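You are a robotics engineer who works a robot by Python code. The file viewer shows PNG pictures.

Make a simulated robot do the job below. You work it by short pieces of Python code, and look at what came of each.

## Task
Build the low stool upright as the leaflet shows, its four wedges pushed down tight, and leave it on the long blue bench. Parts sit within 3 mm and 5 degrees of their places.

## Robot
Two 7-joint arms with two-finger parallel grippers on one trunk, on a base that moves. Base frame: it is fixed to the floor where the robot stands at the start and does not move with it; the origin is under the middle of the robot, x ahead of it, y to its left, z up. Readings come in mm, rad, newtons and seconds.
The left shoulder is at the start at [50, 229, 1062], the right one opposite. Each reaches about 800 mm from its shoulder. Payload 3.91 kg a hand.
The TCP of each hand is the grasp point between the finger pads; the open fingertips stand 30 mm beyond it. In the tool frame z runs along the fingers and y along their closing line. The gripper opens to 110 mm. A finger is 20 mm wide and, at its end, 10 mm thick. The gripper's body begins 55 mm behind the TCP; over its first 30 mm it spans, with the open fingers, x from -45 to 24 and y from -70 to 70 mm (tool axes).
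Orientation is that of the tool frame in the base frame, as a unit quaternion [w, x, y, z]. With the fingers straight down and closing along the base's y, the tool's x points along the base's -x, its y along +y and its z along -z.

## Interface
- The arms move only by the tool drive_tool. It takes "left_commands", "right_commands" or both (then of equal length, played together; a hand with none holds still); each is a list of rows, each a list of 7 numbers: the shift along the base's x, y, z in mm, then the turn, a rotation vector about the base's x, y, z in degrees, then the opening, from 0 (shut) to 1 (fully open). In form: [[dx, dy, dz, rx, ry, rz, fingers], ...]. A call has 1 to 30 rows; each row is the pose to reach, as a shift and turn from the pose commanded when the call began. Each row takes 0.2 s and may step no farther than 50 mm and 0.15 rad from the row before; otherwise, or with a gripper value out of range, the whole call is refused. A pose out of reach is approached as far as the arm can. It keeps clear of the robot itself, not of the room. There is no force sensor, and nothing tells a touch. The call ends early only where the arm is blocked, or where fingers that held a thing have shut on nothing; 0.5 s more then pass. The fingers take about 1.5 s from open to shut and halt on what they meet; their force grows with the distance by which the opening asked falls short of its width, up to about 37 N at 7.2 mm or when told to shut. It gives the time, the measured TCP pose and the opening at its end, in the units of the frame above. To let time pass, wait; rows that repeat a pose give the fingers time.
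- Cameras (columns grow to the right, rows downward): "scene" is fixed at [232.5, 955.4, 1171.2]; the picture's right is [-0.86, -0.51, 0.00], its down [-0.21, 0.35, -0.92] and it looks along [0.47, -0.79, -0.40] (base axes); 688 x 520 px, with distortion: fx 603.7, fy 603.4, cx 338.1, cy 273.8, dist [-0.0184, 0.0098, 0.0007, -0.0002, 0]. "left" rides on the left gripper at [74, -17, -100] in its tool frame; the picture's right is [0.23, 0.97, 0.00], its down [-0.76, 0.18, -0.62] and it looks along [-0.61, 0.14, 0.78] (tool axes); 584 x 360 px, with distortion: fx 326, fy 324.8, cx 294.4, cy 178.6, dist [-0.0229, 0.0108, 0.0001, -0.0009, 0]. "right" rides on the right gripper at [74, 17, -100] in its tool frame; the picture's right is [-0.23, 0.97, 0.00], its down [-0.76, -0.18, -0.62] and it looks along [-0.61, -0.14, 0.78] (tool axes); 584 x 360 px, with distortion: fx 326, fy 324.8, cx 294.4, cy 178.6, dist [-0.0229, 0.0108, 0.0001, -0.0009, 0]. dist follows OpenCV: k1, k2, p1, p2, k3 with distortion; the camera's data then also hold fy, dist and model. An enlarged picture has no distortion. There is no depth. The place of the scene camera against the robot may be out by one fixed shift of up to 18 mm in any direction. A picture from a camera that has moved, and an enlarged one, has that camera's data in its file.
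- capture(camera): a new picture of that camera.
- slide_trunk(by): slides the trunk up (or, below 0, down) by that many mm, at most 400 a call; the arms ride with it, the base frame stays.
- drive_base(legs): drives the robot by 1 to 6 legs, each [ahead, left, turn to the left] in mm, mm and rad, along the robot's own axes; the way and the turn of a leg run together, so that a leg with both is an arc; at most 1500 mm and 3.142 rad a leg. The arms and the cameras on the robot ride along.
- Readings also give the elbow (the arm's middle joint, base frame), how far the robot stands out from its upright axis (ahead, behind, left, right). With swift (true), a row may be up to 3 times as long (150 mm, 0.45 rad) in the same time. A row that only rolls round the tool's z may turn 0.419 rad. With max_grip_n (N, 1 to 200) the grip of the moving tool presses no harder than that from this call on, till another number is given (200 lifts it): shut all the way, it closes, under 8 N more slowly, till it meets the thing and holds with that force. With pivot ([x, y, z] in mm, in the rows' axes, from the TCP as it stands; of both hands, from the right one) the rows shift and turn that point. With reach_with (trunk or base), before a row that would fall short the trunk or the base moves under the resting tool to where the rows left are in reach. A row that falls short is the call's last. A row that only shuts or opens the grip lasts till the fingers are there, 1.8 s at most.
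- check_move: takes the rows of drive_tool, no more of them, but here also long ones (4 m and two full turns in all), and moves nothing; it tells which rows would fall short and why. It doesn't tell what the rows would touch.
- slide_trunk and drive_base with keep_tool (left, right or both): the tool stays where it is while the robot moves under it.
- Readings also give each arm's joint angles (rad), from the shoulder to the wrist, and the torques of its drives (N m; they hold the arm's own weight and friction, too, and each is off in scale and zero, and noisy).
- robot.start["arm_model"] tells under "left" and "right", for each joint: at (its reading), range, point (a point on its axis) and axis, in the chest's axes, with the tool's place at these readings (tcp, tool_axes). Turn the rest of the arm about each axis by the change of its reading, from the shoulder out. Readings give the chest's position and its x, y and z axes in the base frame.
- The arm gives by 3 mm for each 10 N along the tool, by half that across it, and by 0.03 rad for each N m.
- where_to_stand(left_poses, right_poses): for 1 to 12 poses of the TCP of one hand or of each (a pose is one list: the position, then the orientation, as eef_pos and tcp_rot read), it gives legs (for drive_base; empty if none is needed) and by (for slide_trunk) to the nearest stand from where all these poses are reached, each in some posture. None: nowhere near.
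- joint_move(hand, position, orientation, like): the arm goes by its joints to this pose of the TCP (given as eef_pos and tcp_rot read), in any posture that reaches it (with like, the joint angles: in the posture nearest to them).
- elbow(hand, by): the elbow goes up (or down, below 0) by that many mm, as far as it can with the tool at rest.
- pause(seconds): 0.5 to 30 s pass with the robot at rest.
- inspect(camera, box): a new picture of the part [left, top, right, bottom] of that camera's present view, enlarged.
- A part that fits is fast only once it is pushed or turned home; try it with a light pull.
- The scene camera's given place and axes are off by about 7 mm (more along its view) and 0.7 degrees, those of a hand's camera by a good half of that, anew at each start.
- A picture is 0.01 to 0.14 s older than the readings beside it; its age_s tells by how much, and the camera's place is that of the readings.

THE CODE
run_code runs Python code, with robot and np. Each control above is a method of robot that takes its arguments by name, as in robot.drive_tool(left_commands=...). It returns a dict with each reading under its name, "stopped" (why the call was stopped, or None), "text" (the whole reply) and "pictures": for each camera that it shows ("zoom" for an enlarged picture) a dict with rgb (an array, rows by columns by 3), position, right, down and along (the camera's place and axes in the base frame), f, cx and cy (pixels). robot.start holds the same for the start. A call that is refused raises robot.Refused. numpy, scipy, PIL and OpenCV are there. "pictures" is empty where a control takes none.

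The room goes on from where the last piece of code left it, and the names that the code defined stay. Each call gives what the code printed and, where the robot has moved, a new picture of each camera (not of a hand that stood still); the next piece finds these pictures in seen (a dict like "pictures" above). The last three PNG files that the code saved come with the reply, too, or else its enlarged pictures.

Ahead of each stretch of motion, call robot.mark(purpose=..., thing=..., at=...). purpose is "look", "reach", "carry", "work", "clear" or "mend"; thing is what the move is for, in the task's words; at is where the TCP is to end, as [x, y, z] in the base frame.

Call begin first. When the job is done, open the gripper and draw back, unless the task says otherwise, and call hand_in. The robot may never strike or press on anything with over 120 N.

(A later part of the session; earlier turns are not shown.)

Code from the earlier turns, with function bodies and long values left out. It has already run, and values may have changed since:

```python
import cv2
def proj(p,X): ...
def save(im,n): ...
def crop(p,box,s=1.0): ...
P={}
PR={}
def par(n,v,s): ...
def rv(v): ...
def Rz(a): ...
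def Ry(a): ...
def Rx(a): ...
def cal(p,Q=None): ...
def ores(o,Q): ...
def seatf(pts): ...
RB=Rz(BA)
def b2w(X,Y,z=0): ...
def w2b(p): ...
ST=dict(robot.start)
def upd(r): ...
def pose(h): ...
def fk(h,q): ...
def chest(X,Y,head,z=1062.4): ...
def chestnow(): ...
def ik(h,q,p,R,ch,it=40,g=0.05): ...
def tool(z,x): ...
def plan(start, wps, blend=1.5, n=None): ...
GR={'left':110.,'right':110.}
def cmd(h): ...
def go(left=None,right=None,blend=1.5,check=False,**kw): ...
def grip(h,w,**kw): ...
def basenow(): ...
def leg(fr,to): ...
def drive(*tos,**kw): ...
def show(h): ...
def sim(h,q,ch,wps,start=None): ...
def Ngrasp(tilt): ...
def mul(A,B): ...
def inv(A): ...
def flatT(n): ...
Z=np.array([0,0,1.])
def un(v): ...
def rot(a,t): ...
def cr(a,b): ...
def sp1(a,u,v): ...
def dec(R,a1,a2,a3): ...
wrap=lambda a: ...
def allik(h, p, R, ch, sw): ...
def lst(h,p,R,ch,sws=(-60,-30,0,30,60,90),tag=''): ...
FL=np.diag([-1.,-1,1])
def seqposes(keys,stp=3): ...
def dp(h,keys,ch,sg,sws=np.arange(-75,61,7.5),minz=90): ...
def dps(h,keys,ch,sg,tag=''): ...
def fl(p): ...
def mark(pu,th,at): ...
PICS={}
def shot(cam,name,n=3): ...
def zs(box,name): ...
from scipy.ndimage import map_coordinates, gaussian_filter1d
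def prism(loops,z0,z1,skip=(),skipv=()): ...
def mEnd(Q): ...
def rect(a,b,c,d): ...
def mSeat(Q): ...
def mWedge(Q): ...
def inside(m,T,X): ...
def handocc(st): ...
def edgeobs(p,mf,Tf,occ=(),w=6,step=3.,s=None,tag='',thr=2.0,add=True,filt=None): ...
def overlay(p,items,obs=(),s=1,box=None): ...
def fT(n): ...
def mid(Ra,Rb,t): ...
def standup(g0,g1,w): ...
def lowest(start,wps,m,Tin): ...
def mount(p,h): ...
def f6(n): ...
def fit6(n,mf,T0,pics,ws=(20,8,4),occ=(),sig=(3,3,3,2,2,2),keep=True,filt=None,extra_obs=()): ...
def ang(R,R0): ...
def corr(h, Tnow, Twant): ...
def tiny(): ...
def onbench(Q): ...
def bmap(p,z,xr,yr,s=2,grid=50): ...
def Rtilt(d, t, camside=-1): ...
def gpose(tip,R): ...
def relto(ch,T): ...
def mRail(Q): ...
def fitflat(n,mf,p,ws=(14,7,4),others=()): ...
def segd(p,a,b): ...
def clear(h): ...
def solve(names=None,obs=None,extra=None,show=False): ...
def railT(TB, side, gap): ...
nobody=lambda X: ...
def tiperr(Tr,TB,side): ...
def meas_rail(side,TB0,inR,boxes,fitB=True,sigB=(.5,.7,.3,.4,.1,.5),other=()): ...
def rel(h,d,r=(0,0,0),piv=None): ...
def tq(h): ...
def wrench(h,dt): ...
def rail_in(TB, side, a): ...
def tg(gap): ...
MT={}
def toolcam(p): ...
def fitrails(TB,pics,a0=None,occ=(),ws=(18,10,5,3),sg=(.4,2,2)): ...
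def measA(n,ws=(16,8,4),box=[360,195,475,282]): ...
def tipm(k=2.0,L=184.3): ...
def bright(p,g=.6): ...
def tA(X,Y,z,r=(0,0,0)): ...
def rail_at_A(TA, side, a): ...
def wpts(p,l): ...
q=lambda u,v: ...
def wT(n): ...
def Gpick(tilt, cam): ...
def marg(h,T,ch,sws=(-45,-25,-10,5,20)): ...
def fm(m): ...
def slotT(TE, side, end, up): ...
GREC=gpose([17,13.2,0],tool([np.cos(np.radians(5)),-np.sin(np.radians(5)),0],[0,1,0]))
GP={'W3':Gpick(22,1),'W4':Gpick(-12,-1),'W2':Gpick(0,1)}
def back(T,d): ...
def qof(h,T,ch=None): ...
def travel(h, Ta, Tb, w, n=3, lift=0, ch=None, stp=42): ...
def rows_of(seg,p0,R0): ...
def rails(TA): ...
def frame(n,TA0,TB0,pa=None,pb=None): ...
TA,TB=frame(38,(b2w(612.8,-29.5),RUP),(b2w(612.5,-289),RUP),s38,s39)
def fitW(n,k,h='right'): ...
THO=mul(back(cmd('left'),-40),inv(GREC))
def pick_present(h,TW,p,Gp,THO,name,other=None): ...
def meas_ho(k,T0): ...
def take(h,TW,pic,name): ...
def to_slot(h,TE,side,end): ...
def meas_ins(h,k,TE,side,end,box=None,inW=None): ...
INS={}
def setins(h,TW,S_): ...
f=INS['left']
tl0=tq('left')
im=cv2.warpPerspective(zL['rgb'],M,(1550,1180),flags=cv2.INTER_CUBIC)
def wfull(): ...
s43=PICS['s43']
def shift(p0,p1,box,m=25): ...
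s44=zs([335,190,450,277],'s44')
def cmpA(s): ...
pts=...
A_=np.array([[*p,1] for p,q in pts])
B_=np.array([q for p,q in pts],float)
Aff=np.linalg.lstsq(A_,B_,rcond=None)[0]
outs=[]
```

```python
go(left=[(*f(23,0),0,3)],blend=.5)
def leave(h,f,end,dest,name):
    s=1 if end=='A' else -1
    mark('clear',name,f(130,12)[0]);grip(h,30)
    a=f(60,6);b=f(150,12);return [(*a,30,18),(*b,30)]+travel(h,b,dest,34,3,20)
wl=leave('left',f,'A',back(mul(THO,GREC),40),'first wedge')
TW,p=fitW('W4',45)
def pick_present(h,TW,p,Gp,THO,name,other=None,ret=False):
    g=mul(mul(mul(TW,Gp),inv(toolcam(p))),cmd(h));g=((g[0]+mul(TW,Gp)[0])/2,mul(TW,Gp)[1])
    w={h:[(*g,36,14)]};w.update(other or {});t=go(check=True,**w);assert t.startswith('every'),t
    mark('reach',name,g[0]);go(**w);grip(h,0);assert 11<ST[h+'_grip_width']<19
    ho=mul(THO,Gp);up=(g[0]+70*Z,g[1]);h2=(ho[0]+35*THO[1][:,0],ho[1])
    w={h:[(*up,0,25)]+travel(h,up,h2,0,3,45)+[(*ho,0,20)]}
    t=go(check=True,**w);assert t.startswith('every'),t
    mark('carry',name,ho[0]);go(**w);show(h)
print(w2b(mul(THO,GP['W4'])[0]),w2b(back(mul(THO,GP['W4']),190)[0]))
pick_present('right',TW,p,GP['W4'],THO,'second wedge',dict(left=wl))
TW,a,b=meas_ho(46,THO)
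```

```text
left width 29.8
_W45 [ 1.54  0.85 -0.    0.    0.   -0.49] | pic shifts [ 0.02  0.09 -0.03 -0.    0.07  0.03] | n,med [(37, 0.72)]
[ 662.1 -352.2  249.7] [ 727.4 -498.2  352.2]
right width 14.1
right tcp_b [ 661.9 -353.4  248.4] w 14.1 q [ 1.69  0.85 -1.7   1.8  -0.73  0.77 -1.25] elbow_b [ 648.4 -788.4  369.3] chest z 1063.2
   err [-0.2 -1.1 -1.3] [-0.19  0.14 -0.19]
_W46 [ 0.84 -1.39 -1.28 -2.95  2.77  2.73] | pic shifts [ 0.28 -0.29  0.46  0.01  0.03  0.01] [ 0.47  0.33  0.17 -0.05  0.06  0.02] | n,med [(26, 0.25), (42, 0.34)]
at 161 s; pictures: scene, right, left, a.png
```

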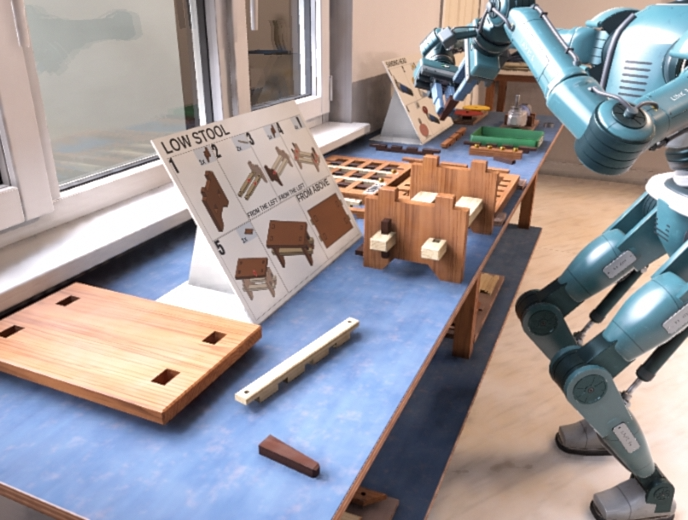

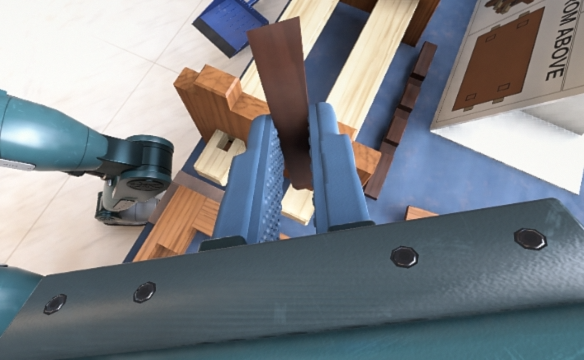

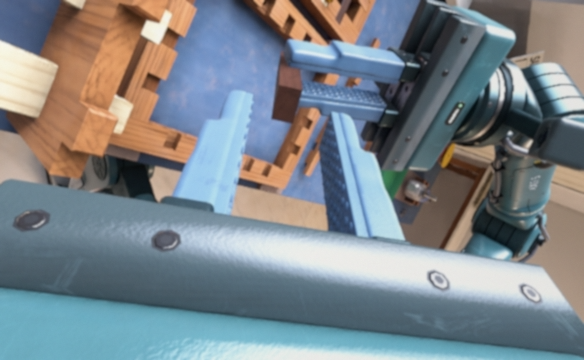

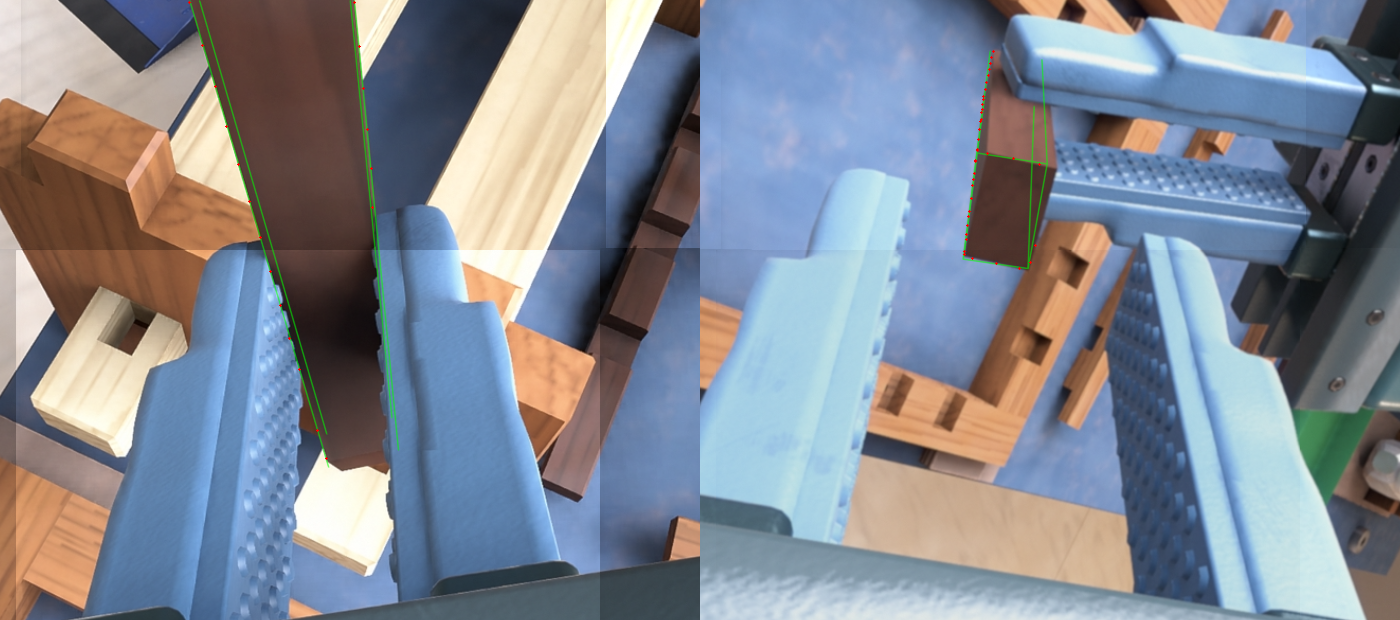

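```python
def fitloc(n,T0,pics,sig,ws=(24,12,6,4),occ=(),mf=None):
    mf=mf or mWedge;par(n,[0]*6,sig);f=lambda Q:mul(T0,(Q[n][:3]+(np.eye(3)-rv(Q[n][3:]))@[40,8,0],rv(Q[n][3:])));ids=[p['id'] for p in pics if 'id' in p]
    for i in ids:P[i]=PR[i][0].copy()
    for w in ws:
        eo=[edgeobs(bright(p,.6),mf,f,occ,w=w if p['cam']!='scene' else max(3,int(w*.6)),add=False) for p in pics];solve([n]+ids,[e for e in eo if e])
    print(n,np.array2string(P[n],precision=2),[(len(e[2]),round(float(np.mean(abs(ores(e,P)))),2)) for e in eo if e]);T=f(P);P.pop(n);return T,eo
def meas_ho(k,T0,pics=None):
    a,b=pics or (shot('right','R%d'%k),shot('left','L%d'%k))
    T,eo=fitloc('_w',T0,[a,b],(1.5,1.5,1.5,.3,.4,3),ws=(18,12,6,4))
    save(np.hstack([overlay(p,[(mWedge(P),T)],[e],.8,[550,30,1250,720]) for p,e in zip((a,b),eo)]),'a.png');return T,a,b
TW,a,b=meas_ho(46,THO,(a,b))
TA,TB=frame(47,TA,TB)
def seated(k,TE,side,box):
    s=zs(box,'sw%d'%k);T,eo=fitloc('_w',slotT(TE,side,'A',24),[s],(3,.05,.5,.1,1,.1),occ=rails(TE),mf=lambda Q:wfull());print('head above rail',round(-mul(inv(slotT(TE,side,'A',0)),T)[0][0],2));return s
s47=seated(47,TA,1,[335,190,450,277]);cmpA(s47)
```

```text
_w [ 0.34 -0.32  0.02 -0.4  -0.02 -0.73] [(23, 0.76), (48, 0.56)]
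_FA47 [ 0.57 -0.75 -0.   -0.07 -0.01 -0.1 ] | pic shifts | n,med [(184, 0.07)]
_FB47 [-0.04 -0.31  0.    0.18 -0.   -0.08] | pic shifts | n,med [(142, 0.06)]
A [613.2 -29.7  -0. ] [-0.15 -0.01 -0.13] B [ 612.9 -288.8    0. ] [ 0.07 -0.   -0.08]
_w [ 0.21  0.    0.16  0.   -0.6   0.01] [(43, 0.12)]
head above rail 23.79
wedge (-1.18, -1.01, 1.0) px; 3.15 px = 1 mm
rail (-1.36, -0.96, 0.99) px; 3.15 px = 1 mm
foot (-0.78, -0.79, 0.98) px; 3.15 px = 1 mm
nearrail (-1.87, -0.83, 0.99) px; 3.15 px = 1 mm
tenon (-0.75, -0.53, 0.93) px; 3.15 px = 1 mm
at 161 s; pictures: a.png
```

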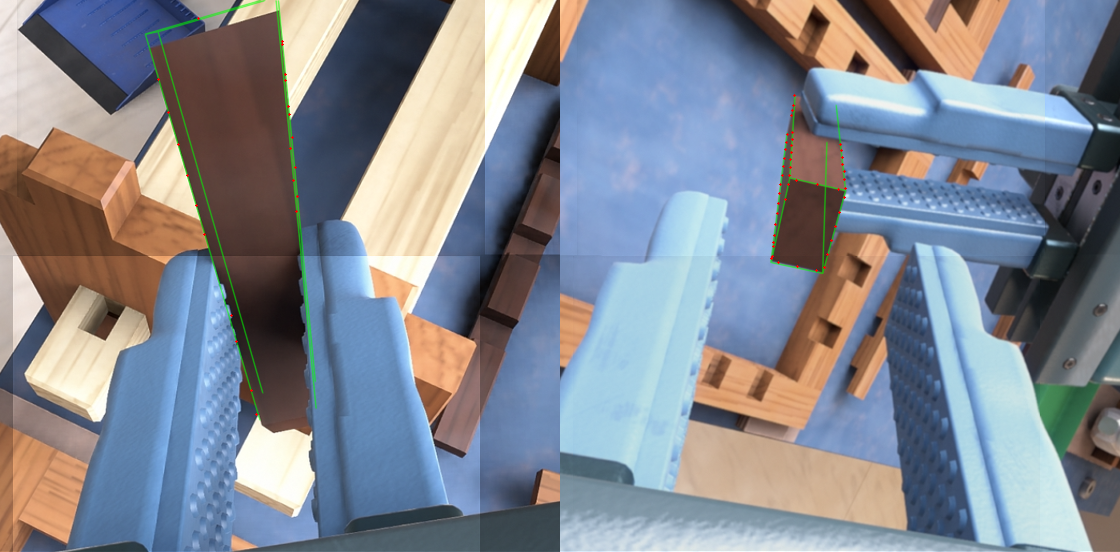

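```python
TW=mul(TW,(np.array([1.2,-.4,0]),np.eye(3)))
take('left',TW,b,'second wedge')
wl,pre=to_slot('left',TA,-1,'A')
br=back(cmd('right'),45);gW=mul(wT('W2')(P),GP['W2']);wr=[(*br,36,16)]+travel('right',br,back(gW,110),36,3,30)+[(*back(gW,50),36,20)]
t=go(left=wl,right=wr+[(*gW,36)],check=True);print(t);assert t.startswith('every')
mark('carry','second wedge',pre[0]-55*Z)
go(left=wl,right=wr);show('left');show('right')
TW,S_,inW=meas_ins('left',48,TA,-1,'A',[375,180,490,267])
```

```text
left width 10.9
right width 36.2
every row is in reach
left tcp_b [567.5  10.3 170.2] w 10.9 q [ 1.46  0.86 -1.35  1.38  1.57 -1.67 -1.49] elbow_b [265.4  26.8 325.4] chest z 1066.0
   err [-0.7  0.8  1.4] [-0.14 -0.27  0.14]
right tcp_b [ 619.5 -925.1   81.6] w 36.2 q [ 1.81  2.18 -1.93  1.98 -1.76  1.49  0.69] elbow_b [ 328.5 -985.6  298.6] chest z 1066.0
   err [-1.7 -0.7 -0.2] [0.28 0.16 0.27]
_W48 [ 0.16  0.07 -0.69  0.59  0.29 -0.22] | pic shifts [ 0.66 -0.95 -0.72 -0.11 -0.13  0.06] | n,med [(18, 0.26), (31, 0.12)]
head above rail 81.1 | head off plate 3.89 side -0.54 | tip off plate 4.28 side -0.64 [ 0.33  0.08 -0.21] rail [0.19, -0.32, 0.06]
at 171 s; pictures: scene, right, left, a.png
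```

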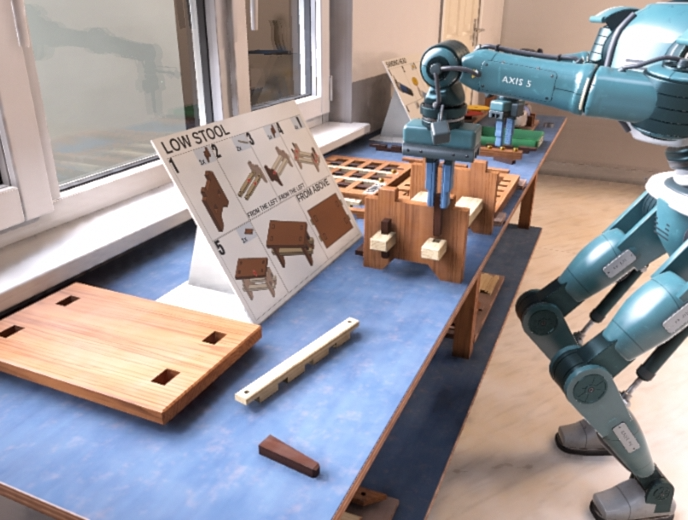

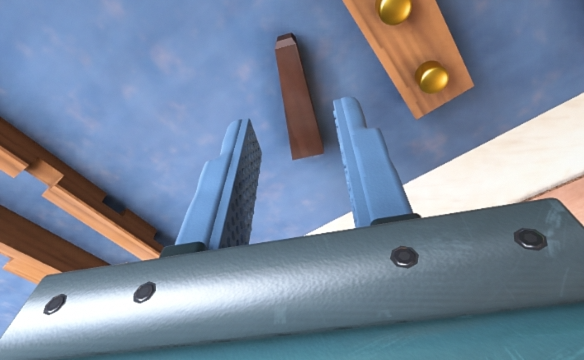

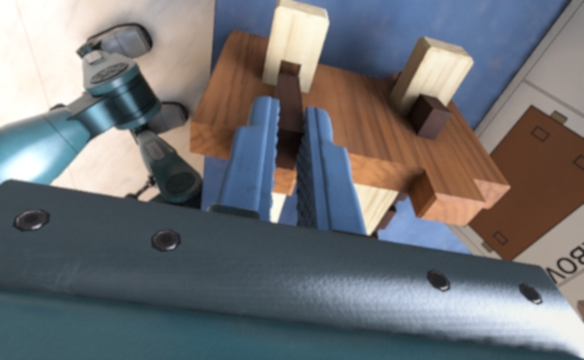

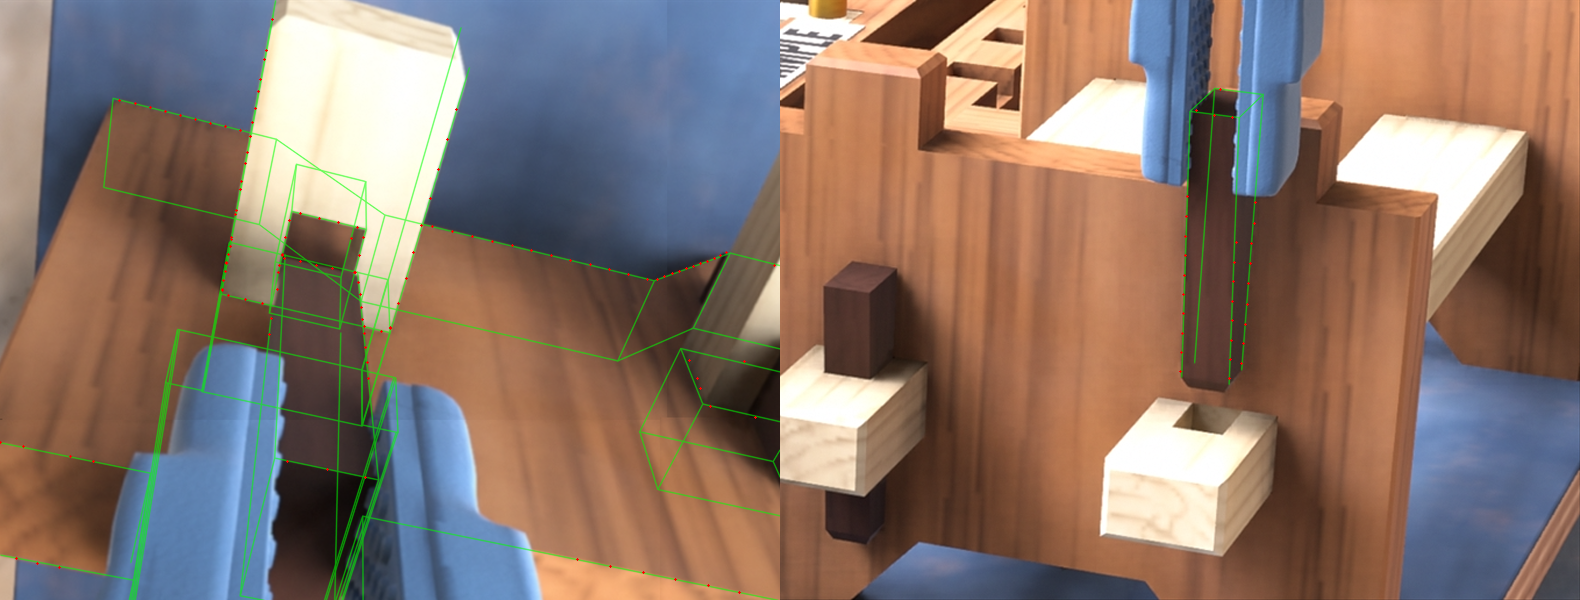

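```python
setins('left',TW,S_);f=INS['left']
mark('work','second wedge',f(22,0)[0])
go(left=[(*f(75,2),0,4),(*f(45,.5),0,8),(*f(32,.1),0,5),(*f(23.5,0),0,3)]);show('left')
s49=seated(49,TA,-1,[375,195,490,282]);save(s49['rgb'],'a.png')
```

```text
left tcp_b [568.1   6.4 113.9] w 10.9 q [ 1.37  0.85 -1.4   1.38  1.53 -1.55 -1.49] elbow_b [268.4  24.4 308.8] chest z 1067.2
   err [-0.6  0.9  2.8] [ 0.35 -0.2  -0.07]
_w [-0.31 -0.   -0.36 -0.01 -0.59  0.  ] [(20, 0.15)]
head above rail 24.31
at 174 s; pictures: scene, left, a.png
```

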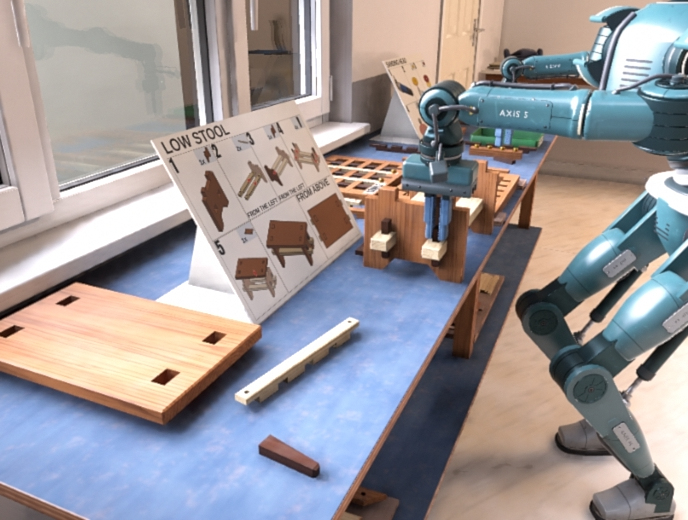

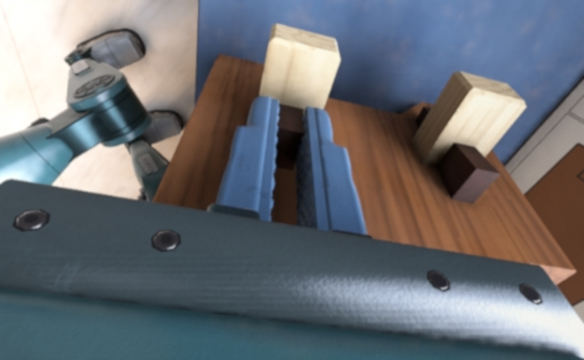

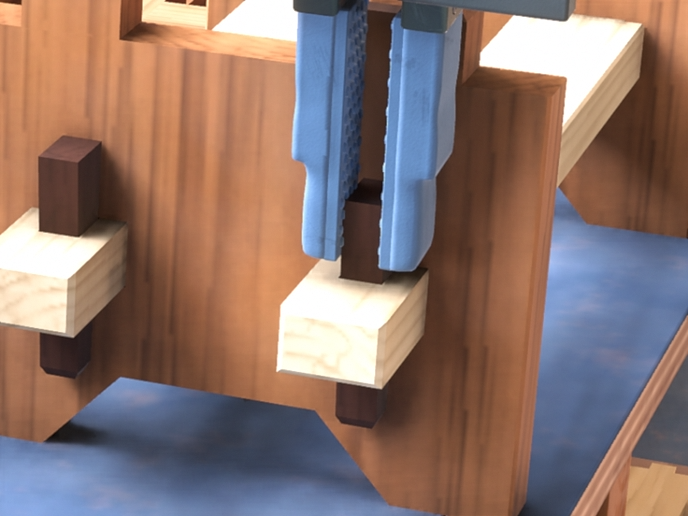

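```python
tl0=tq('left')
go(left=[(*f(17.5,0),0,2.5)]);show('left');print(wrench('left',tq('left')-tl0))
def cmpN(s):
    for n,bx in dict(wedge=[330,398,385,432],rail=[272,300,335,385],foot=[380,470,530,490],farwedge=[30,130,110,200]).items():print(n,shift(s49,s,bx))
s50=seated(50,TA,-1,[375,195,490,282]);cmpN(s50);tiny()
```

```text
left tcp_b [568.1   6.5 110. ] w 10.9 q [ 1.36  0.85 -1.4   1.38  1.53 -1.55 -1.5 ] elbow_b [266.8  25.2 305.2] chest z 1065.7
   err [-0.6  1.   4.9] [ 0.27 -0.27 -0.06]
('F', array([ 3.6,  2.9, -7.5]), 'M', '[-0.44  0.31 -0.02]')
_w [ 0.93  0.   -0.01  0.   -0.21  0.01] [(15, 0.08)]
head above rail 23.07
wedge (-1.15, 3.98, 0.98)
rail (-0.13, 0.13, 1.0)
foot (-0.16, 2.52, 0.93)
farwedge (-0.03, 0.02, 1.0)
at 174 s; pictures: scene
```

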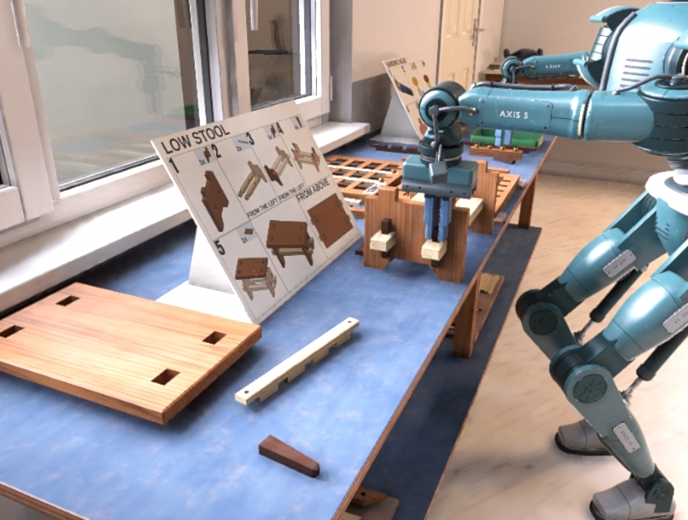

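```python
go(left=[(*f(26,0),0,3)]);show('left')
s51=zs([375,195,490,282],'s51');cmpN(s51)
# leaflet: edge positions along upright scan lines through the wedges' side faces
g=cv2.cvtColor(im,cv2.COLOR_RGB2GRAY).astype(float)
from scipy.signal import find_peaks
for yc in(-45,45):
    out={}
    for nm,y,xs,zs_,sg in(('head',yc-5.85,np.arange(146,156,.5),np.arange(95,106,.05),1),('slot',yc-5.85,np.arange(144,152,.5),np.arange(70,80,.05),0),('railtop',yc-15,np.arange(146,175,.5),np.arange(70,80,.05),-1),('railbot',yc-15,np.arange(166,178,.5),np.arange(50,60,.05),-1)):
        pr=np.mean([map_coordinates(g,(np.c_[np.full(len(zs_),x),np.full(len(zs_),y),zs_,np.ones(len(zs_))]@Aff).T[::-1],order=3) for x in xs],0)
        out[nm]=round(float(zs_[(sg*pr if sg else abs(np.gradient(gaussian_filter1d(pr,4)))).argmax()]),2)
    print(yc,out)
tiny()
```

```text
left tcp_b [568.2   5.8 112. ] w 10.9 q [ 1.37  0.85 -1.4   1.38  1.52 -1.56 -1.49] elbow_b [267.8  28.  306.5] chest z 1066.6
   err [-0.5  0.3 -1.6] [ 0.43 -0.12 -0.15]
wedge (0.28, 0.01, 0.98)
rail (1.3, -4.6, 0.99)
foot (2.75, -0.4, 0.94)
farwedge (-0.06, -1.65, 1.0)
-45 {'head': 101.5, 'slot': 75.2, 'railtop': 74.5, 'railbot': 55.3}
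45 {'head': 101.65, 'slot': 75.75, 'railtop': 74.6, 'railbot': 55.1}
at 176 s; pictures: scene
```

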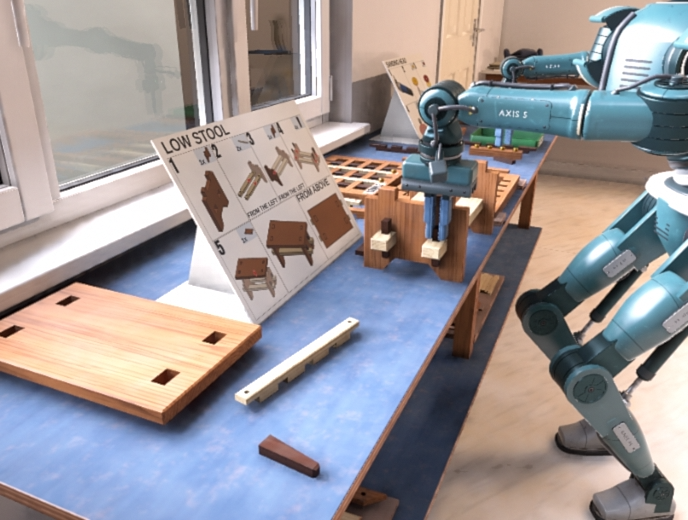

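```python
go(left=[(*f(22.5,0),0,3)],blend=.5)
wl=leave('left',f,'A',back(mul(THO,GREC),40),'second wedge')
TW,p=fitW('W2',52)
pick_present('right',TW,p,GP['W2'],THO,'third wedge',dict(left=wl))
TA,TB=frame(53,TA,TB);seated(53,TA,1,[335,190,450,277]);s54=seated(54,TA,-1,[375,195,490,282]);cmpN(s54)
TW,a,b=meas_ho(55,THO)
```

```text
left width 30.0
_W52 [-0.28  1.23 -0.    0.    0.   -0.09] | pic shifts [ 0.03  0.13 -0.23 -0.01  0.01  0.  ] | n,med [(40, 0.16)]
right width 14.2
right tcp_b [ 657.7 -349.   252.1] w 14.2 q [ 1.83  0.8  -1.78  1.84 -0.95  0.81  2.15] elbow_b [ 649.1 -775.2  404.1] chest z 1066.4
   err [-0.8 -0.9 -0.8] [ 0.19 -0.09 -0.02]
_FA53 [-0.16  0.16 -0.    0.04 -0.01  0.09] | pic shifts | n,med [(192, 0.07)]
_FB53 [ 0.05 -0.1  -0.   -0.11  0.    0.14] | pic shifts | n,med [(125, 0.05)]
A [613.  -29.6  -0. ] [-0.11 -0.01 -0.04] B [ 613.  -288.9   -0. ] [-0.05 -0.    0.06]
_w [ 0.13  0.    0.16  0.   -0.59  0.02] [(40, 0.12)]
head above rail 23.87
_w [ 0.93  0.    0.19  0.   -0.28  0.01] [(39, 0.11)]
head above rail 23.07
wedge (-1.35, 4.31, 0.98)
rail (-0.41, 0.53, 0.99)
foot (-0.08, 0.62, 0.96)
farwedge (-0.25, 0.23, 1.0)
_w [-0.42  0.3   0.09 -0.26 -0.23 -0.  ] [(19, 0.44), (51, 0.7)]
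at 186 s; pictures: scene, right, left, a.png
```

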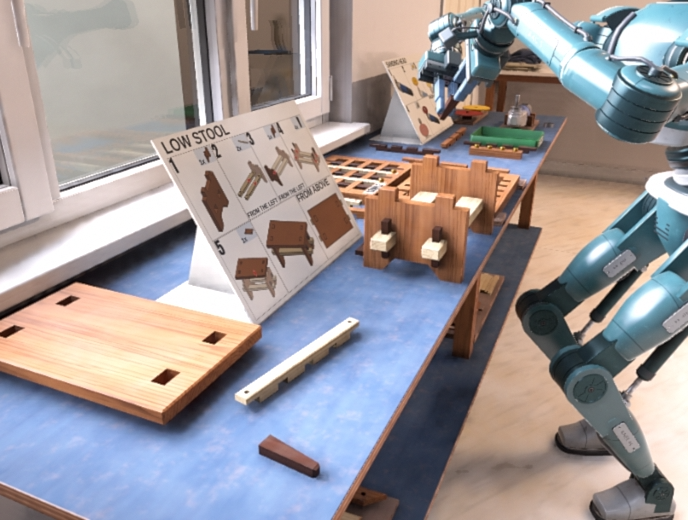

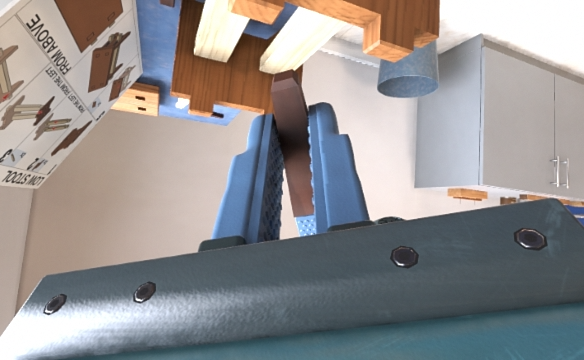

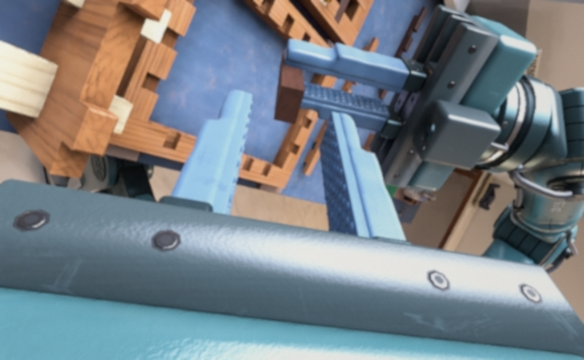

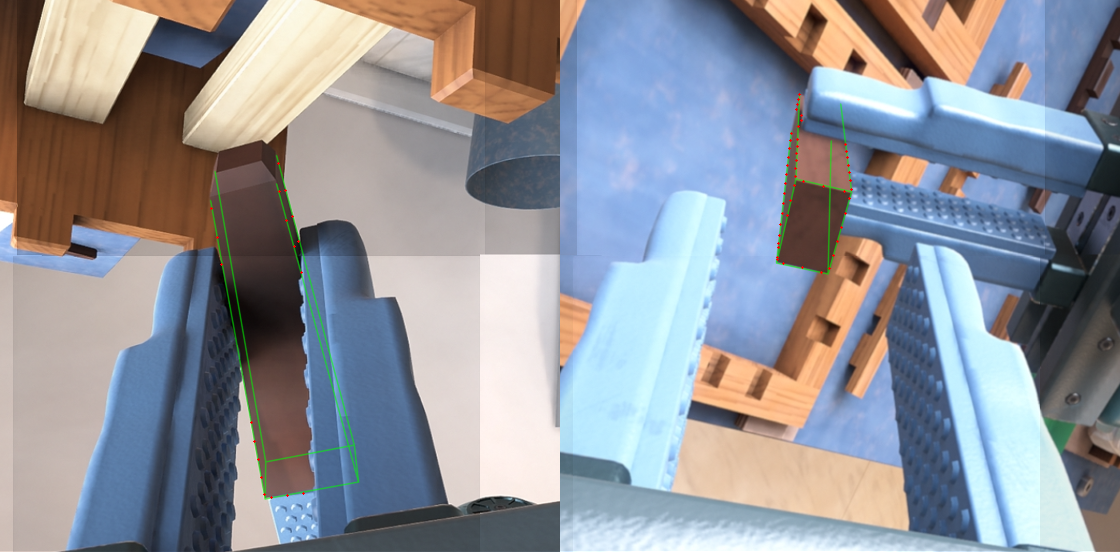

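```python
TW55,b55=TW,b
g=Gpick(-50,1);GP['W1']=(g[0]-[7,0,0],g[1])
S6=(110,-70,5);ch=chest(*S6)
gW=mul(wT('W1')(P),GP['W1']);print('pick',fm(marg('left',gW,ch)),'cam',w2b(mul(gW,MT['left'])[0]),'wrist',w2b(back(gW,190)[0]))
for s in(1,-1):print('insB right',s,fm(marg('right',mul(slotT(TB,s,'B',25),GREC),ch)),fm(marg('right',mul(slotT(TB,s,'B',170),GREC),ch)),'| left now',fm(marg('left',mul(slotT(TB,s,'B',25),GREC),chestnow())),fm(marg('left',mul(slotT(TB,s,'B',170),GREC),chestnow())))
res=[]
for el in(70,50,30,10):
    for az in range(45,181,15):
        for ro in range(0,360,20):
            Rw=RB@Rz(az)@Ry(el)@Rx(ro);Tw=(b2w(560,-90,290),Rw)
            if mul(Tw,GP['W1'])[1][2,2]>.35:continue
            a_=marg('right',mul(Tw,GREC),ch,(-40,-15,10));b_=marg('left',mul(Tw,GP['W1']),ch,(-45,-25,0));res.append((min(a_[0],b_[0]),el,az,ro,a_,b_,RB.T@Rw[:,1],RB.T@mul(Tw,GP['W1'])[1][:,2]))
res.sort(key=lambda x:-x[0])
for r in res[:8]:print(r[1:4],'w',r[6],'Ldir',r[7],'R',fm(r[4]),'L',fm(r[5]))
```

```text
pick 0.56 sw-45 [ 0.   0.8  0.3  1.4  1.3 -1.  -0.7] cam [430.4 503.3  36.3] wrist [412.  523.6 150.9]
insB right 1 0.55 sw5 [ 1.6  0.9 -1.7  1.5 -1.5  1.4  2.3] 0.34 sw20 [ 2.1  0.8 -2.1  1.4 -1.1  1.5  2.2] | left now 0.44 sw5 [ 1.6  0.1 -1.7  1.4  1.5 -1.5  2.4] 0.31 sw20 [ 1.9  0.1 -1.8  1.3  1.9 -1.6  2.3]
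insB right -1 0.48 sw5 [ 1.6  1.1 -1.7  1.9 -1.6  1.4  2.5] 0.36 sw5 [ 2.   1.  -1.8  1.8 -1.3  1.6  2.4] | left now 0.29 sw5 [ 1.6  0.3 -1.7  1.8  1.5 -1.5  2.7] 0.33 sw20 [ 2.   0.3 -1.7  1.8  1.9 -1.5  2.6]
(10, 120, 60) w [-0.5 -0.1  0.9] Ldir [-0.1 -1.  -0.2] R 0.70 sw-15 [ 1.3  0.8 -1.2  1.5 -0.5  1.3 -1.8] L 0.62 sw-45 [ 0.9  0.5 -0.6  1.8  2.1 -1.2  0.2]
(10, 105, 20) w [-0.9 -0.2  0.3] Ldir [-0.  -0.9 -0.5] R 0.61 sw-15 [ 1.2  0.9 -1.1  1.8 -0.6  0.9 -2.4] L 0.65 sw-25 [ 1.2  0.6 -1.   1.8  2.  -1.1 -0.3]
(10, 120, 40) w [-0.7 -0.3  0.6] Ldir [ 0.  -0.9 -0.3] R 0.74 sw-15 [ 1.3  0.8 -1.2  1.6 -0.5  1.3 -2.2] L 0.56 sw-25 [ 1.2  0.7 -1.   1.9  2.  -0.9  0.1]
(30, 105, 20) w [-1.  -0.1  0.3] Ldir [ 0.  -1.  -0.1] R 0.65 sw-15 [ 1.4  0.9 -1.2  1.8 -0.9  1.1 -2. ] L 0.54 sw-45 [ 0.8  0.5 -0.6  1.8  2.  -1.  -0.5]
(10, 105, 40) w [-0.8 -0.1  0.6] Ldir [-0.2 -0.9 -0.3] R 0.63 sw-15 [ 1.2  0.9 -1.1  1.8 -0.6  0.9 -2. ] L 0.50 sw-25 [ 1.2  0.6 -1.   1.6  2.3 -1.2 -0.3]
(30, 105, 40) w [-0.8  0.1  0.6] Ldir [-0.2 -1.  -0. ] R 0.67 sw-15 [ 1.4  0.8 -1.2  1.8 -0.9  1.1 -1.7] L 0.48 sw-45 [ 0.9  0.5 -0.7  1.6  2.2 -1.2 -0.5]
(30, 120, 40) w [-0.8 -0.1  0.6] Ldir [ 0.1 -1.  -0. ] R 0.68 sw10 [ 1.9  0.8 -1.8  1.6 -0.4  1.2 -2.2] L 0.47 sw-45 [ 0.7  0.5 -0.6  1.9  2.  -0.9 -0.3]
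(30, 90, 20) w [-0.9  0.2  0.3] Ldir [-0.2 -1.  -0.1] R 0.46 sw-15 [ 1.4  0.9 -1.1  2.  -1.2  0.9 -1.7] L 0.53 sw-45 [ 0.9  0.4 -0.7  1.5  2.2 -1.3 -0.8]
at 186 s; pictures: none, as the robot has not moved
```

```python
GRECF=(GREC[0],GREC[1]@FL);THO2=(b2w(560,-60,285),RB@Rz(108)@Ry(22)@Rx(28))
print(fm(marg('right',mul(THO2,GRECF),ch)),fm(marg('left',mul(THO2,GP['W1']),ch)))
pR=relto(ch,back(mul(THO2,GRECF),260));print(w2b(pR[0]),fm(marg('right',pR,chestnow())))
take('left',TW55,b55,'third wedge')
wl,pre=to_slot('left',TB,1,'B');c=cmd('left');wl=[(*back(c,2),0,.8),(*back(c,40),0,12)]+wl[2:]
br=back(cmd('right'),50);wr=[(*br,36,12),(*back(br,90),36,25)]+travel('right',back(br,90),pR,34,2,0,stp=6)
n=max(len(plan((*cmd(h),GR[h]),w)) for h,w in(('left',wl),('right',wr)))
HP=np.array([[x,y,z] for x in(-45,24) for y in(-55,0,55) for z in(-55,-110)]+[[0,0,30],[0,0,-10],[0,0,-190]])
def hpts(h,T): return np.vstack([HP,MT[h][0]])@T[1].T+T[0]
print([round(np.linalg.norm(hpts('left',a_)[:,None]-hpts('right',b_)[None],axis=2).min()) for a_,b_ in zip(plan((*cmd('left'),0),wl,n=n),plan((*cmd('right'),36),wr,n=n))])
t=go(left=wl,right=wr,check=True);print(t)
```

```text
0.67 sw-10 [ 1.4  0.8 -1.3  1.8 -0.7  1.   1.1] 0.57 sw-45 [ 0.8  0.6 -0.6  1.8  2.  -1.2 -0.4]
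[ 759.9 -544.6  407.6] 0.37 sw-10 [ 1.8  1.1 -1.5  1.3 -0.4  1.6  0.8]
left width 10.9
right width 36.4
[28, 29, 35, 47, 64, 84, 102, 117, 134, 144, 139, 135, 133, 132, 133, 135, 139, 138, 138, 135, 128, 123, 118, 115, 115, 116, 120, 126, 132, 139, 136, 135, 135, 134, 135, 137, 129, 123, 124, 137, 155, 171, 184, 196, 200]
every row is in reach
at 189 s; pictures: scene, right, left
```

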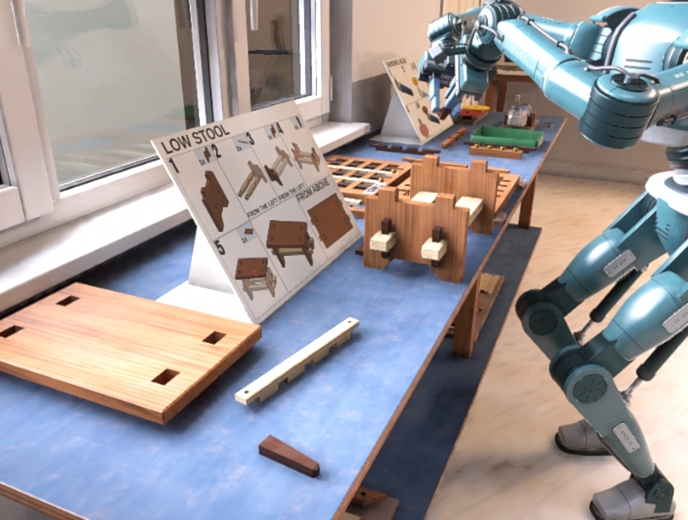

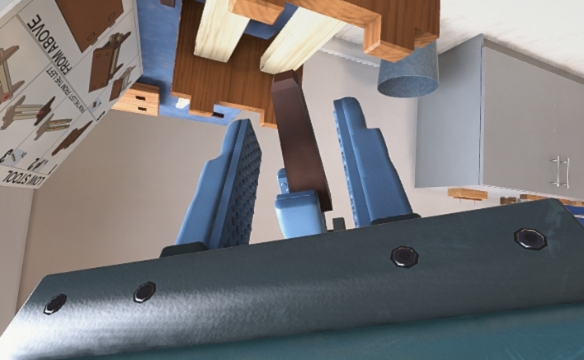

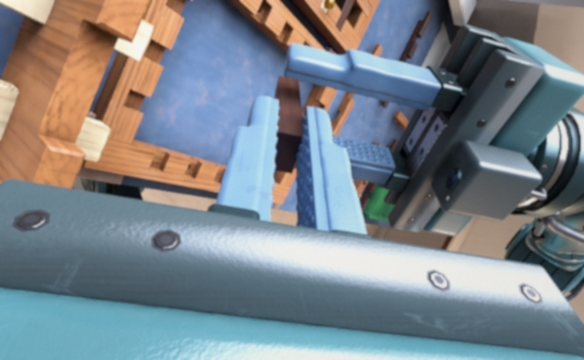

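```python
mark('carry','third wedge',pre[0]-55*Z)
wl2=[(*back(c,.5),0,.2)]+wl[2:];wr2=[(*br,36,20),(*back(br,110),36,40)]+travel('right',back(br,110),pR,34,2,0,stp=7)
t=go(left=wl2,right=wr2,check=True);assert t.startswith('every'),t
n=max(len(plan((*cmd(h),GR[h]),w)) for h,w in(('left',wl2),('right',wr2)))
d=[round(np.linalg.norm(hpts('left',a_)[:,None]-hpts('right',b_)[None],axis=2).min()) for a_,b_ in zip(plan((*cmd('left'),0),wl2,n=n),plan((*cmd('right'),36),wr2,n=n))];print(d);assert min(d[7:])>95
go(left=wl2,right=wr2);show('left');show('right')
TW,S_,inW=meas_ins('left',56,TB,1,'B')
```

```text
[27, 30, 39, 54, 79, 109, 118, 124, 125, 126, 129, 134, 140, 145, 145, 146, 141, 134, 129, 124, 121, 121, 122, 126, 132, 138, 144, 141, 140, 139, 137, 137, 138, 131, 126, 127, 139, 157, 172, 185, 196, 200]
left tcp_b [ 656.5 -308.8  169.8] w 10.9 q [ 1.59  0.12 -1.56  1.37  1.53 -1.66  2.39] elbow_b [ 438.8 -120.7  353.4] chest z 1064.9
   err [-1.5 -1.3  0.9] [0.01 0.13 0.19]
right tcp_b [ 760.  -544.3  407.7] w 36.4 q [ 1.76  1.06 -1.39  1.27 -0.44  1.65  0.81] elbow_b [ 618.3 -846.3  380.1] chest z 1064.9
   err [0.1 0.3 0.1] [ 0.17 -0.12  0.09]
_W56 [ 0.05  0.71  0.61 -1.   -0.24  0.16] | pic shifts [ 0.15  0.86 -0.11  0.14  0.08  0.05] | n,med [(24, 0.3)]
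head above rail 82.6 | head off plate 1.84 side 0.41 | tip off plate 3.14 side 0.36 [-1.08 -0.04  0.32] rail [0.07, 0.43, 0.13]
at 198 s; pictures: scene, right, left, a.png
```

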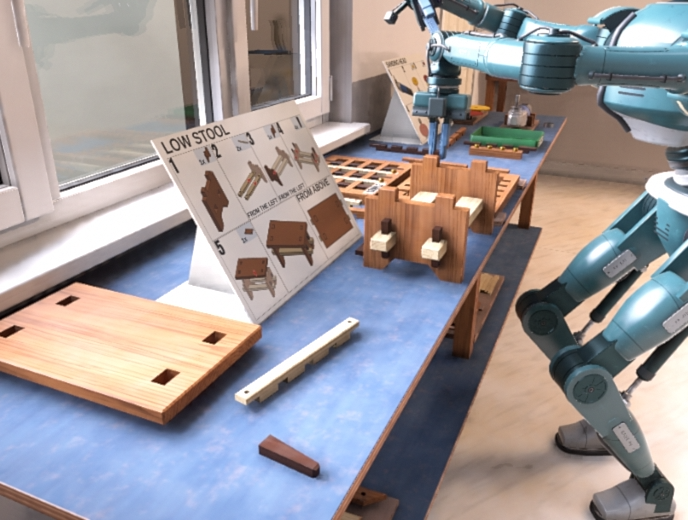

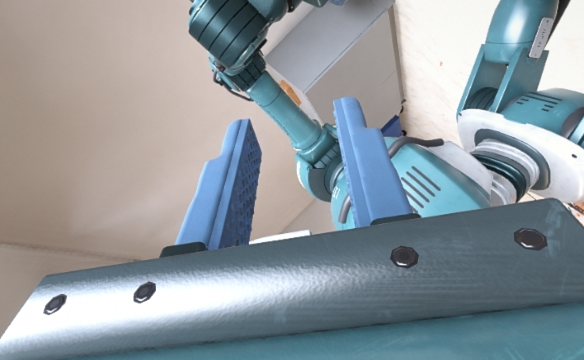

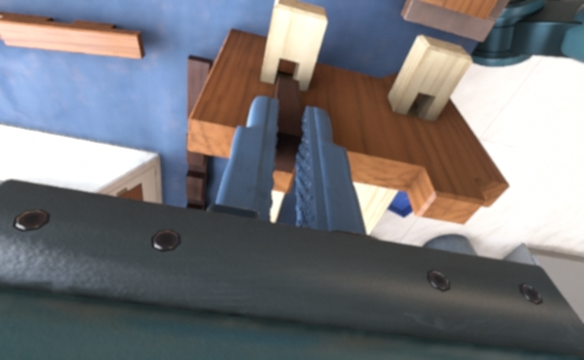

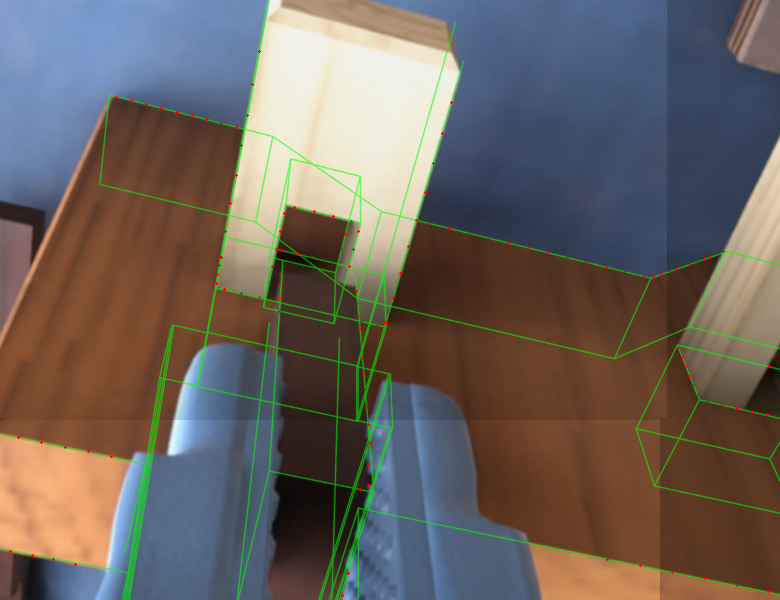

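```python
s56=zs([385,85,500,172],'s56')
save(np.hstack([overlay(bright(s56,.5),[(wfull(),TW),(mEnd(P),TB)],[],5,[250,360,400,490]),crop(bright(s56,.5),[250,360,400,490],5)['rgb']]),'a.png')
```

```text
at 198 s; pictures: a.png
```

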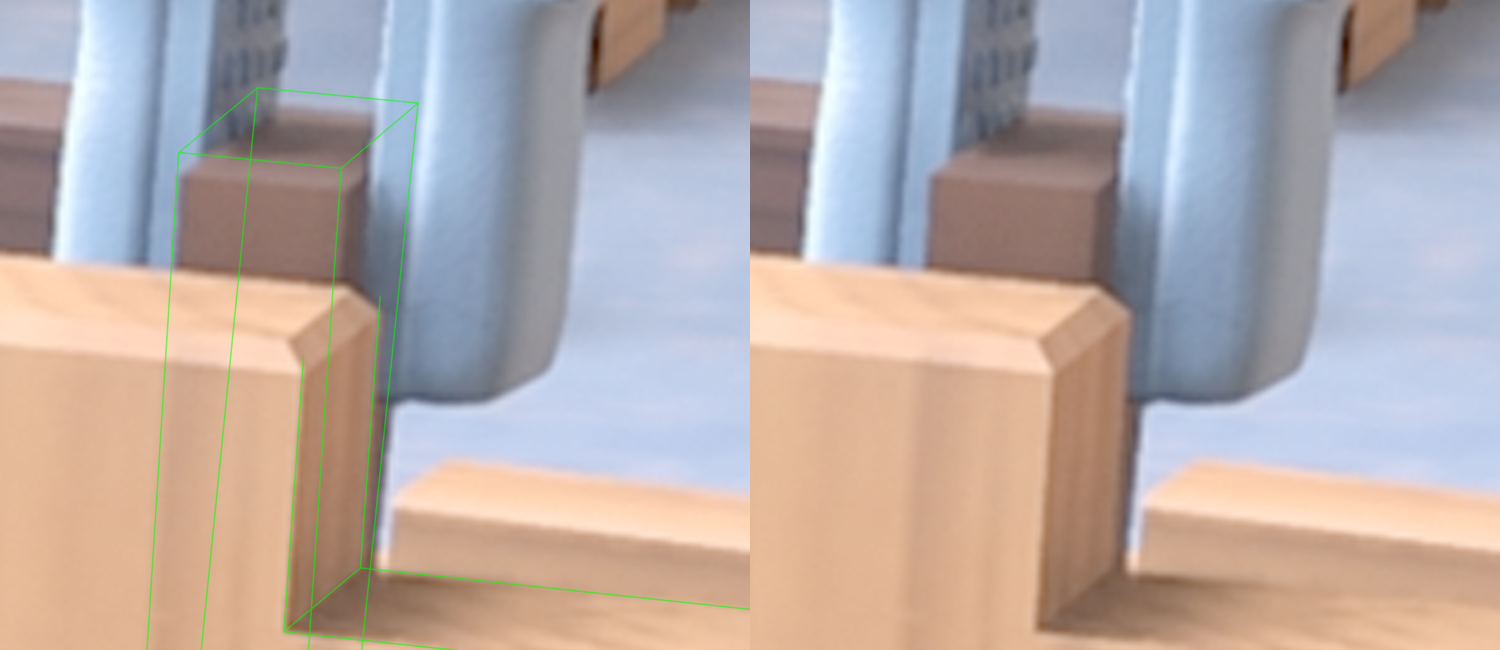

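```python
def refine(h,TW,pic,sp,uv,idx):
    par('_w',[0]*6,[2,1,.3,.2,.2,1]);f=lambda Q:mul(TW,(Q['_w'][:3],rv(Q['_w'][3:])))
    o=({k:v for k,v in sp.items() if k not in('rgb','st')},lambda Q:wfull()['V'][idx]@f(Q)[1].T+f(Q)[0],np.array(uv,float),.1,'')
    solve(['_w'],[o])
    for w in(8,4):
        e=edgeobs(bright(pic),mWedge,f,w=w,add=False,s=1.5);solve(['_w'],[o]+([e] if e else []))
    print(P['_w'].round(2).tolist(),ores(o,P).round(2).tolist());T=f(P);P.pop('_w');return T
V=wfull()['V']@TW[1].T+TW[0];print(((proj(cal(s56),V)-[250,360])*5).round())
uv=np.array([[181,176],[348,190]])/5+[250,360];idx=[int(np.linalg.norm(proj(cal(s56),V)+[0,5]-u,axis=1).argmin()) for u in uv]
TW=refine('left',TW,PICS['L56'],s56,uv,idx);d=mul(inv(S_),TW);print(d[0],(d[0]+69*d[1][:,0]),ang(TW[1],S_[1]))
class Track:
    def __init__(s,pic,sp,TW,S_,pt,box): s.sp,s.S,s.box=sp,S_,box;X=mul(toolcam(pic),(np.array(pt,float),np.eye(3)))[0];s.L=mul(inv(TW),(X,np.eye(3)))[0];s.uv=proj(cal(sp),X)[0]
    def __call__(s,name):
        p=zs(s.box,name);pr=lambda up:proj(cal(p),mul(s.S,(s.L-[up,0,0],np.eye(3)))[0])[0];d=np.round(pr(24)-s.uv).astype(int)
        q=dict(p,rgb=np.roll(p['rgb'],(-d[1],-d[0]),(0,1)));u,v=np.round(s.uv).astype(int);dx,dy,c=shift(s.sp,q,[u-130,v-22,u+130,v+22],18)
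        up=24+(s.uv[1]+d[1]+dy-pr(24)[1])/(pr(25)[1]-pr(24)[1]);print('head above rail %.2f (dx %.1f, match %.2f)'%(up,s.uv[0]+d[0]+dx-pr(24)[0],c));return p
tr=Track(PICS['L56'],s56,TW,S_,[-24,0,-64],[385,85,500,172]);print(tr.uv)
setins('left',TW,S_);f=INS['left']
mark('work','third wedge',f(22,0)[0])
go(left=[(*f(75,1.5),0,4),(*f(45,.4),0,8),(*f(32,.1),0,5),(*f(22.5,0),0,3)]);show('left')
s57=tr('s57');save(np.hstack([s56['rgb'],s57['rgb']]),'a.png')
```

```text
[[ 178.  152.]
 [ 118. 1100.]
 [ 160. 1060.]
 [ 257.   87.]
 [ 341.  168.]
 [ 276. 1119.]
 [ 317. 1078.]
 [ 418.  103.]]
[1.8, 0.76, 0.01, -0.11, 0.13, -0.86] [[-0.08, -0.07], [-0.34, 0.05]]
[-80.8   2.6   0.4] [-11.8   2.9   0.2] [-0.23 -0.16  0.43]
[315.7 165.7]
left tcp_b [ 656.8 -306.   113.8] w 10.9 q [ 1.51  0.12 -1.63  1.36  1.47 -1.56  2.38] elbow_b [ 436.3 -120.   324. ] chest z 1064.5
   err [-1.5 -1.1  3.3] [0.03 0.06 0.05]
head above rail 25.16 (dx 2.6, match 0.95)
at 201 s; pictures: scene, left, a.png
```

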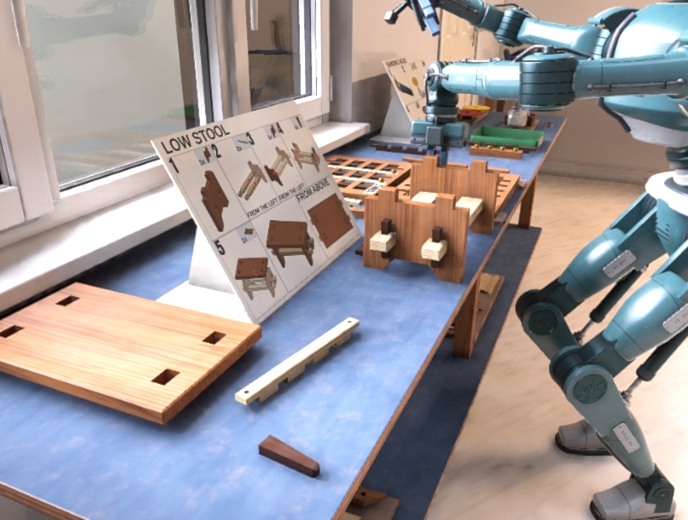

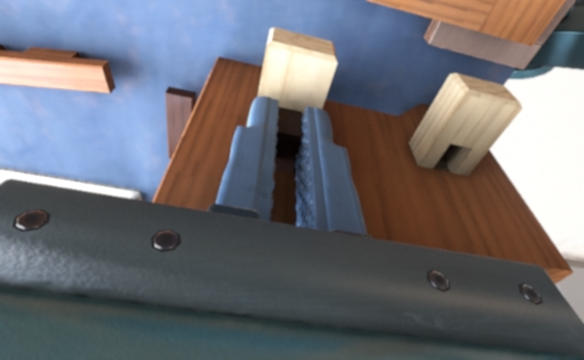

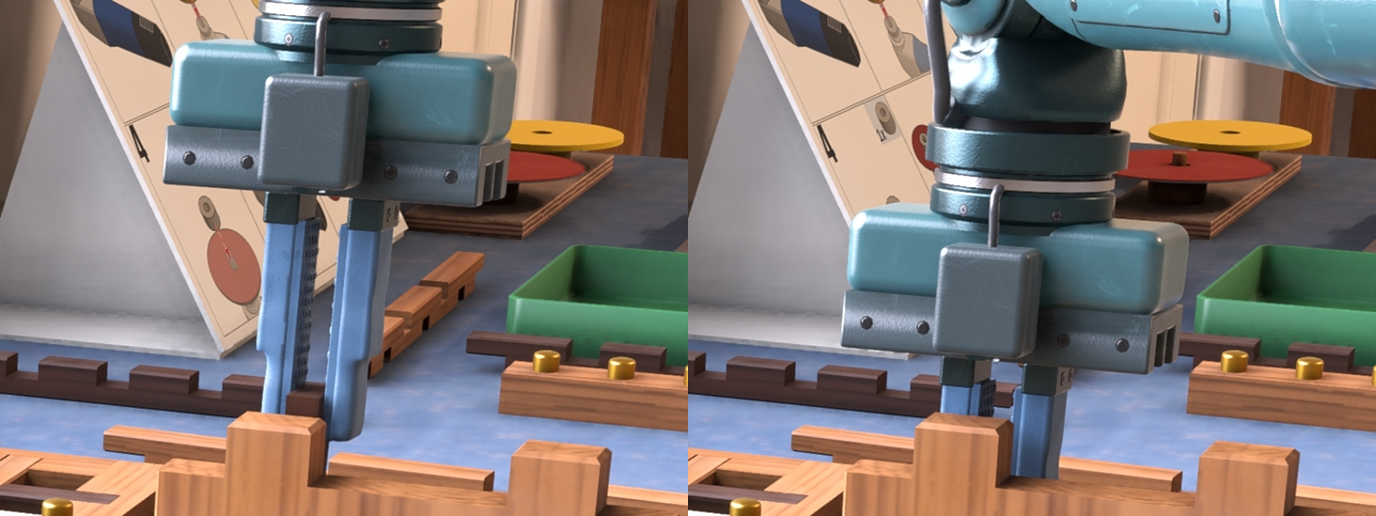

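```python
go(left=[(*f(20,0),0,2)]);show('left');s58=tr('s58');tiny()
```

```text
left tcp_b [ 658.2 -304.5  111.8] w 10.9 q [ 1.51  0.12 -1.63  1.36  1.47 -1.55  2.38] elbow_b [ 437.6 -118.   325.1] chest z 1064.5
   err [-0.1  0.5  3.8] [ 0.02 -0.1   0.04]
head above rail 24.04 (dx 3.0, match 0.95)
at 202 s; pictures: scene
```

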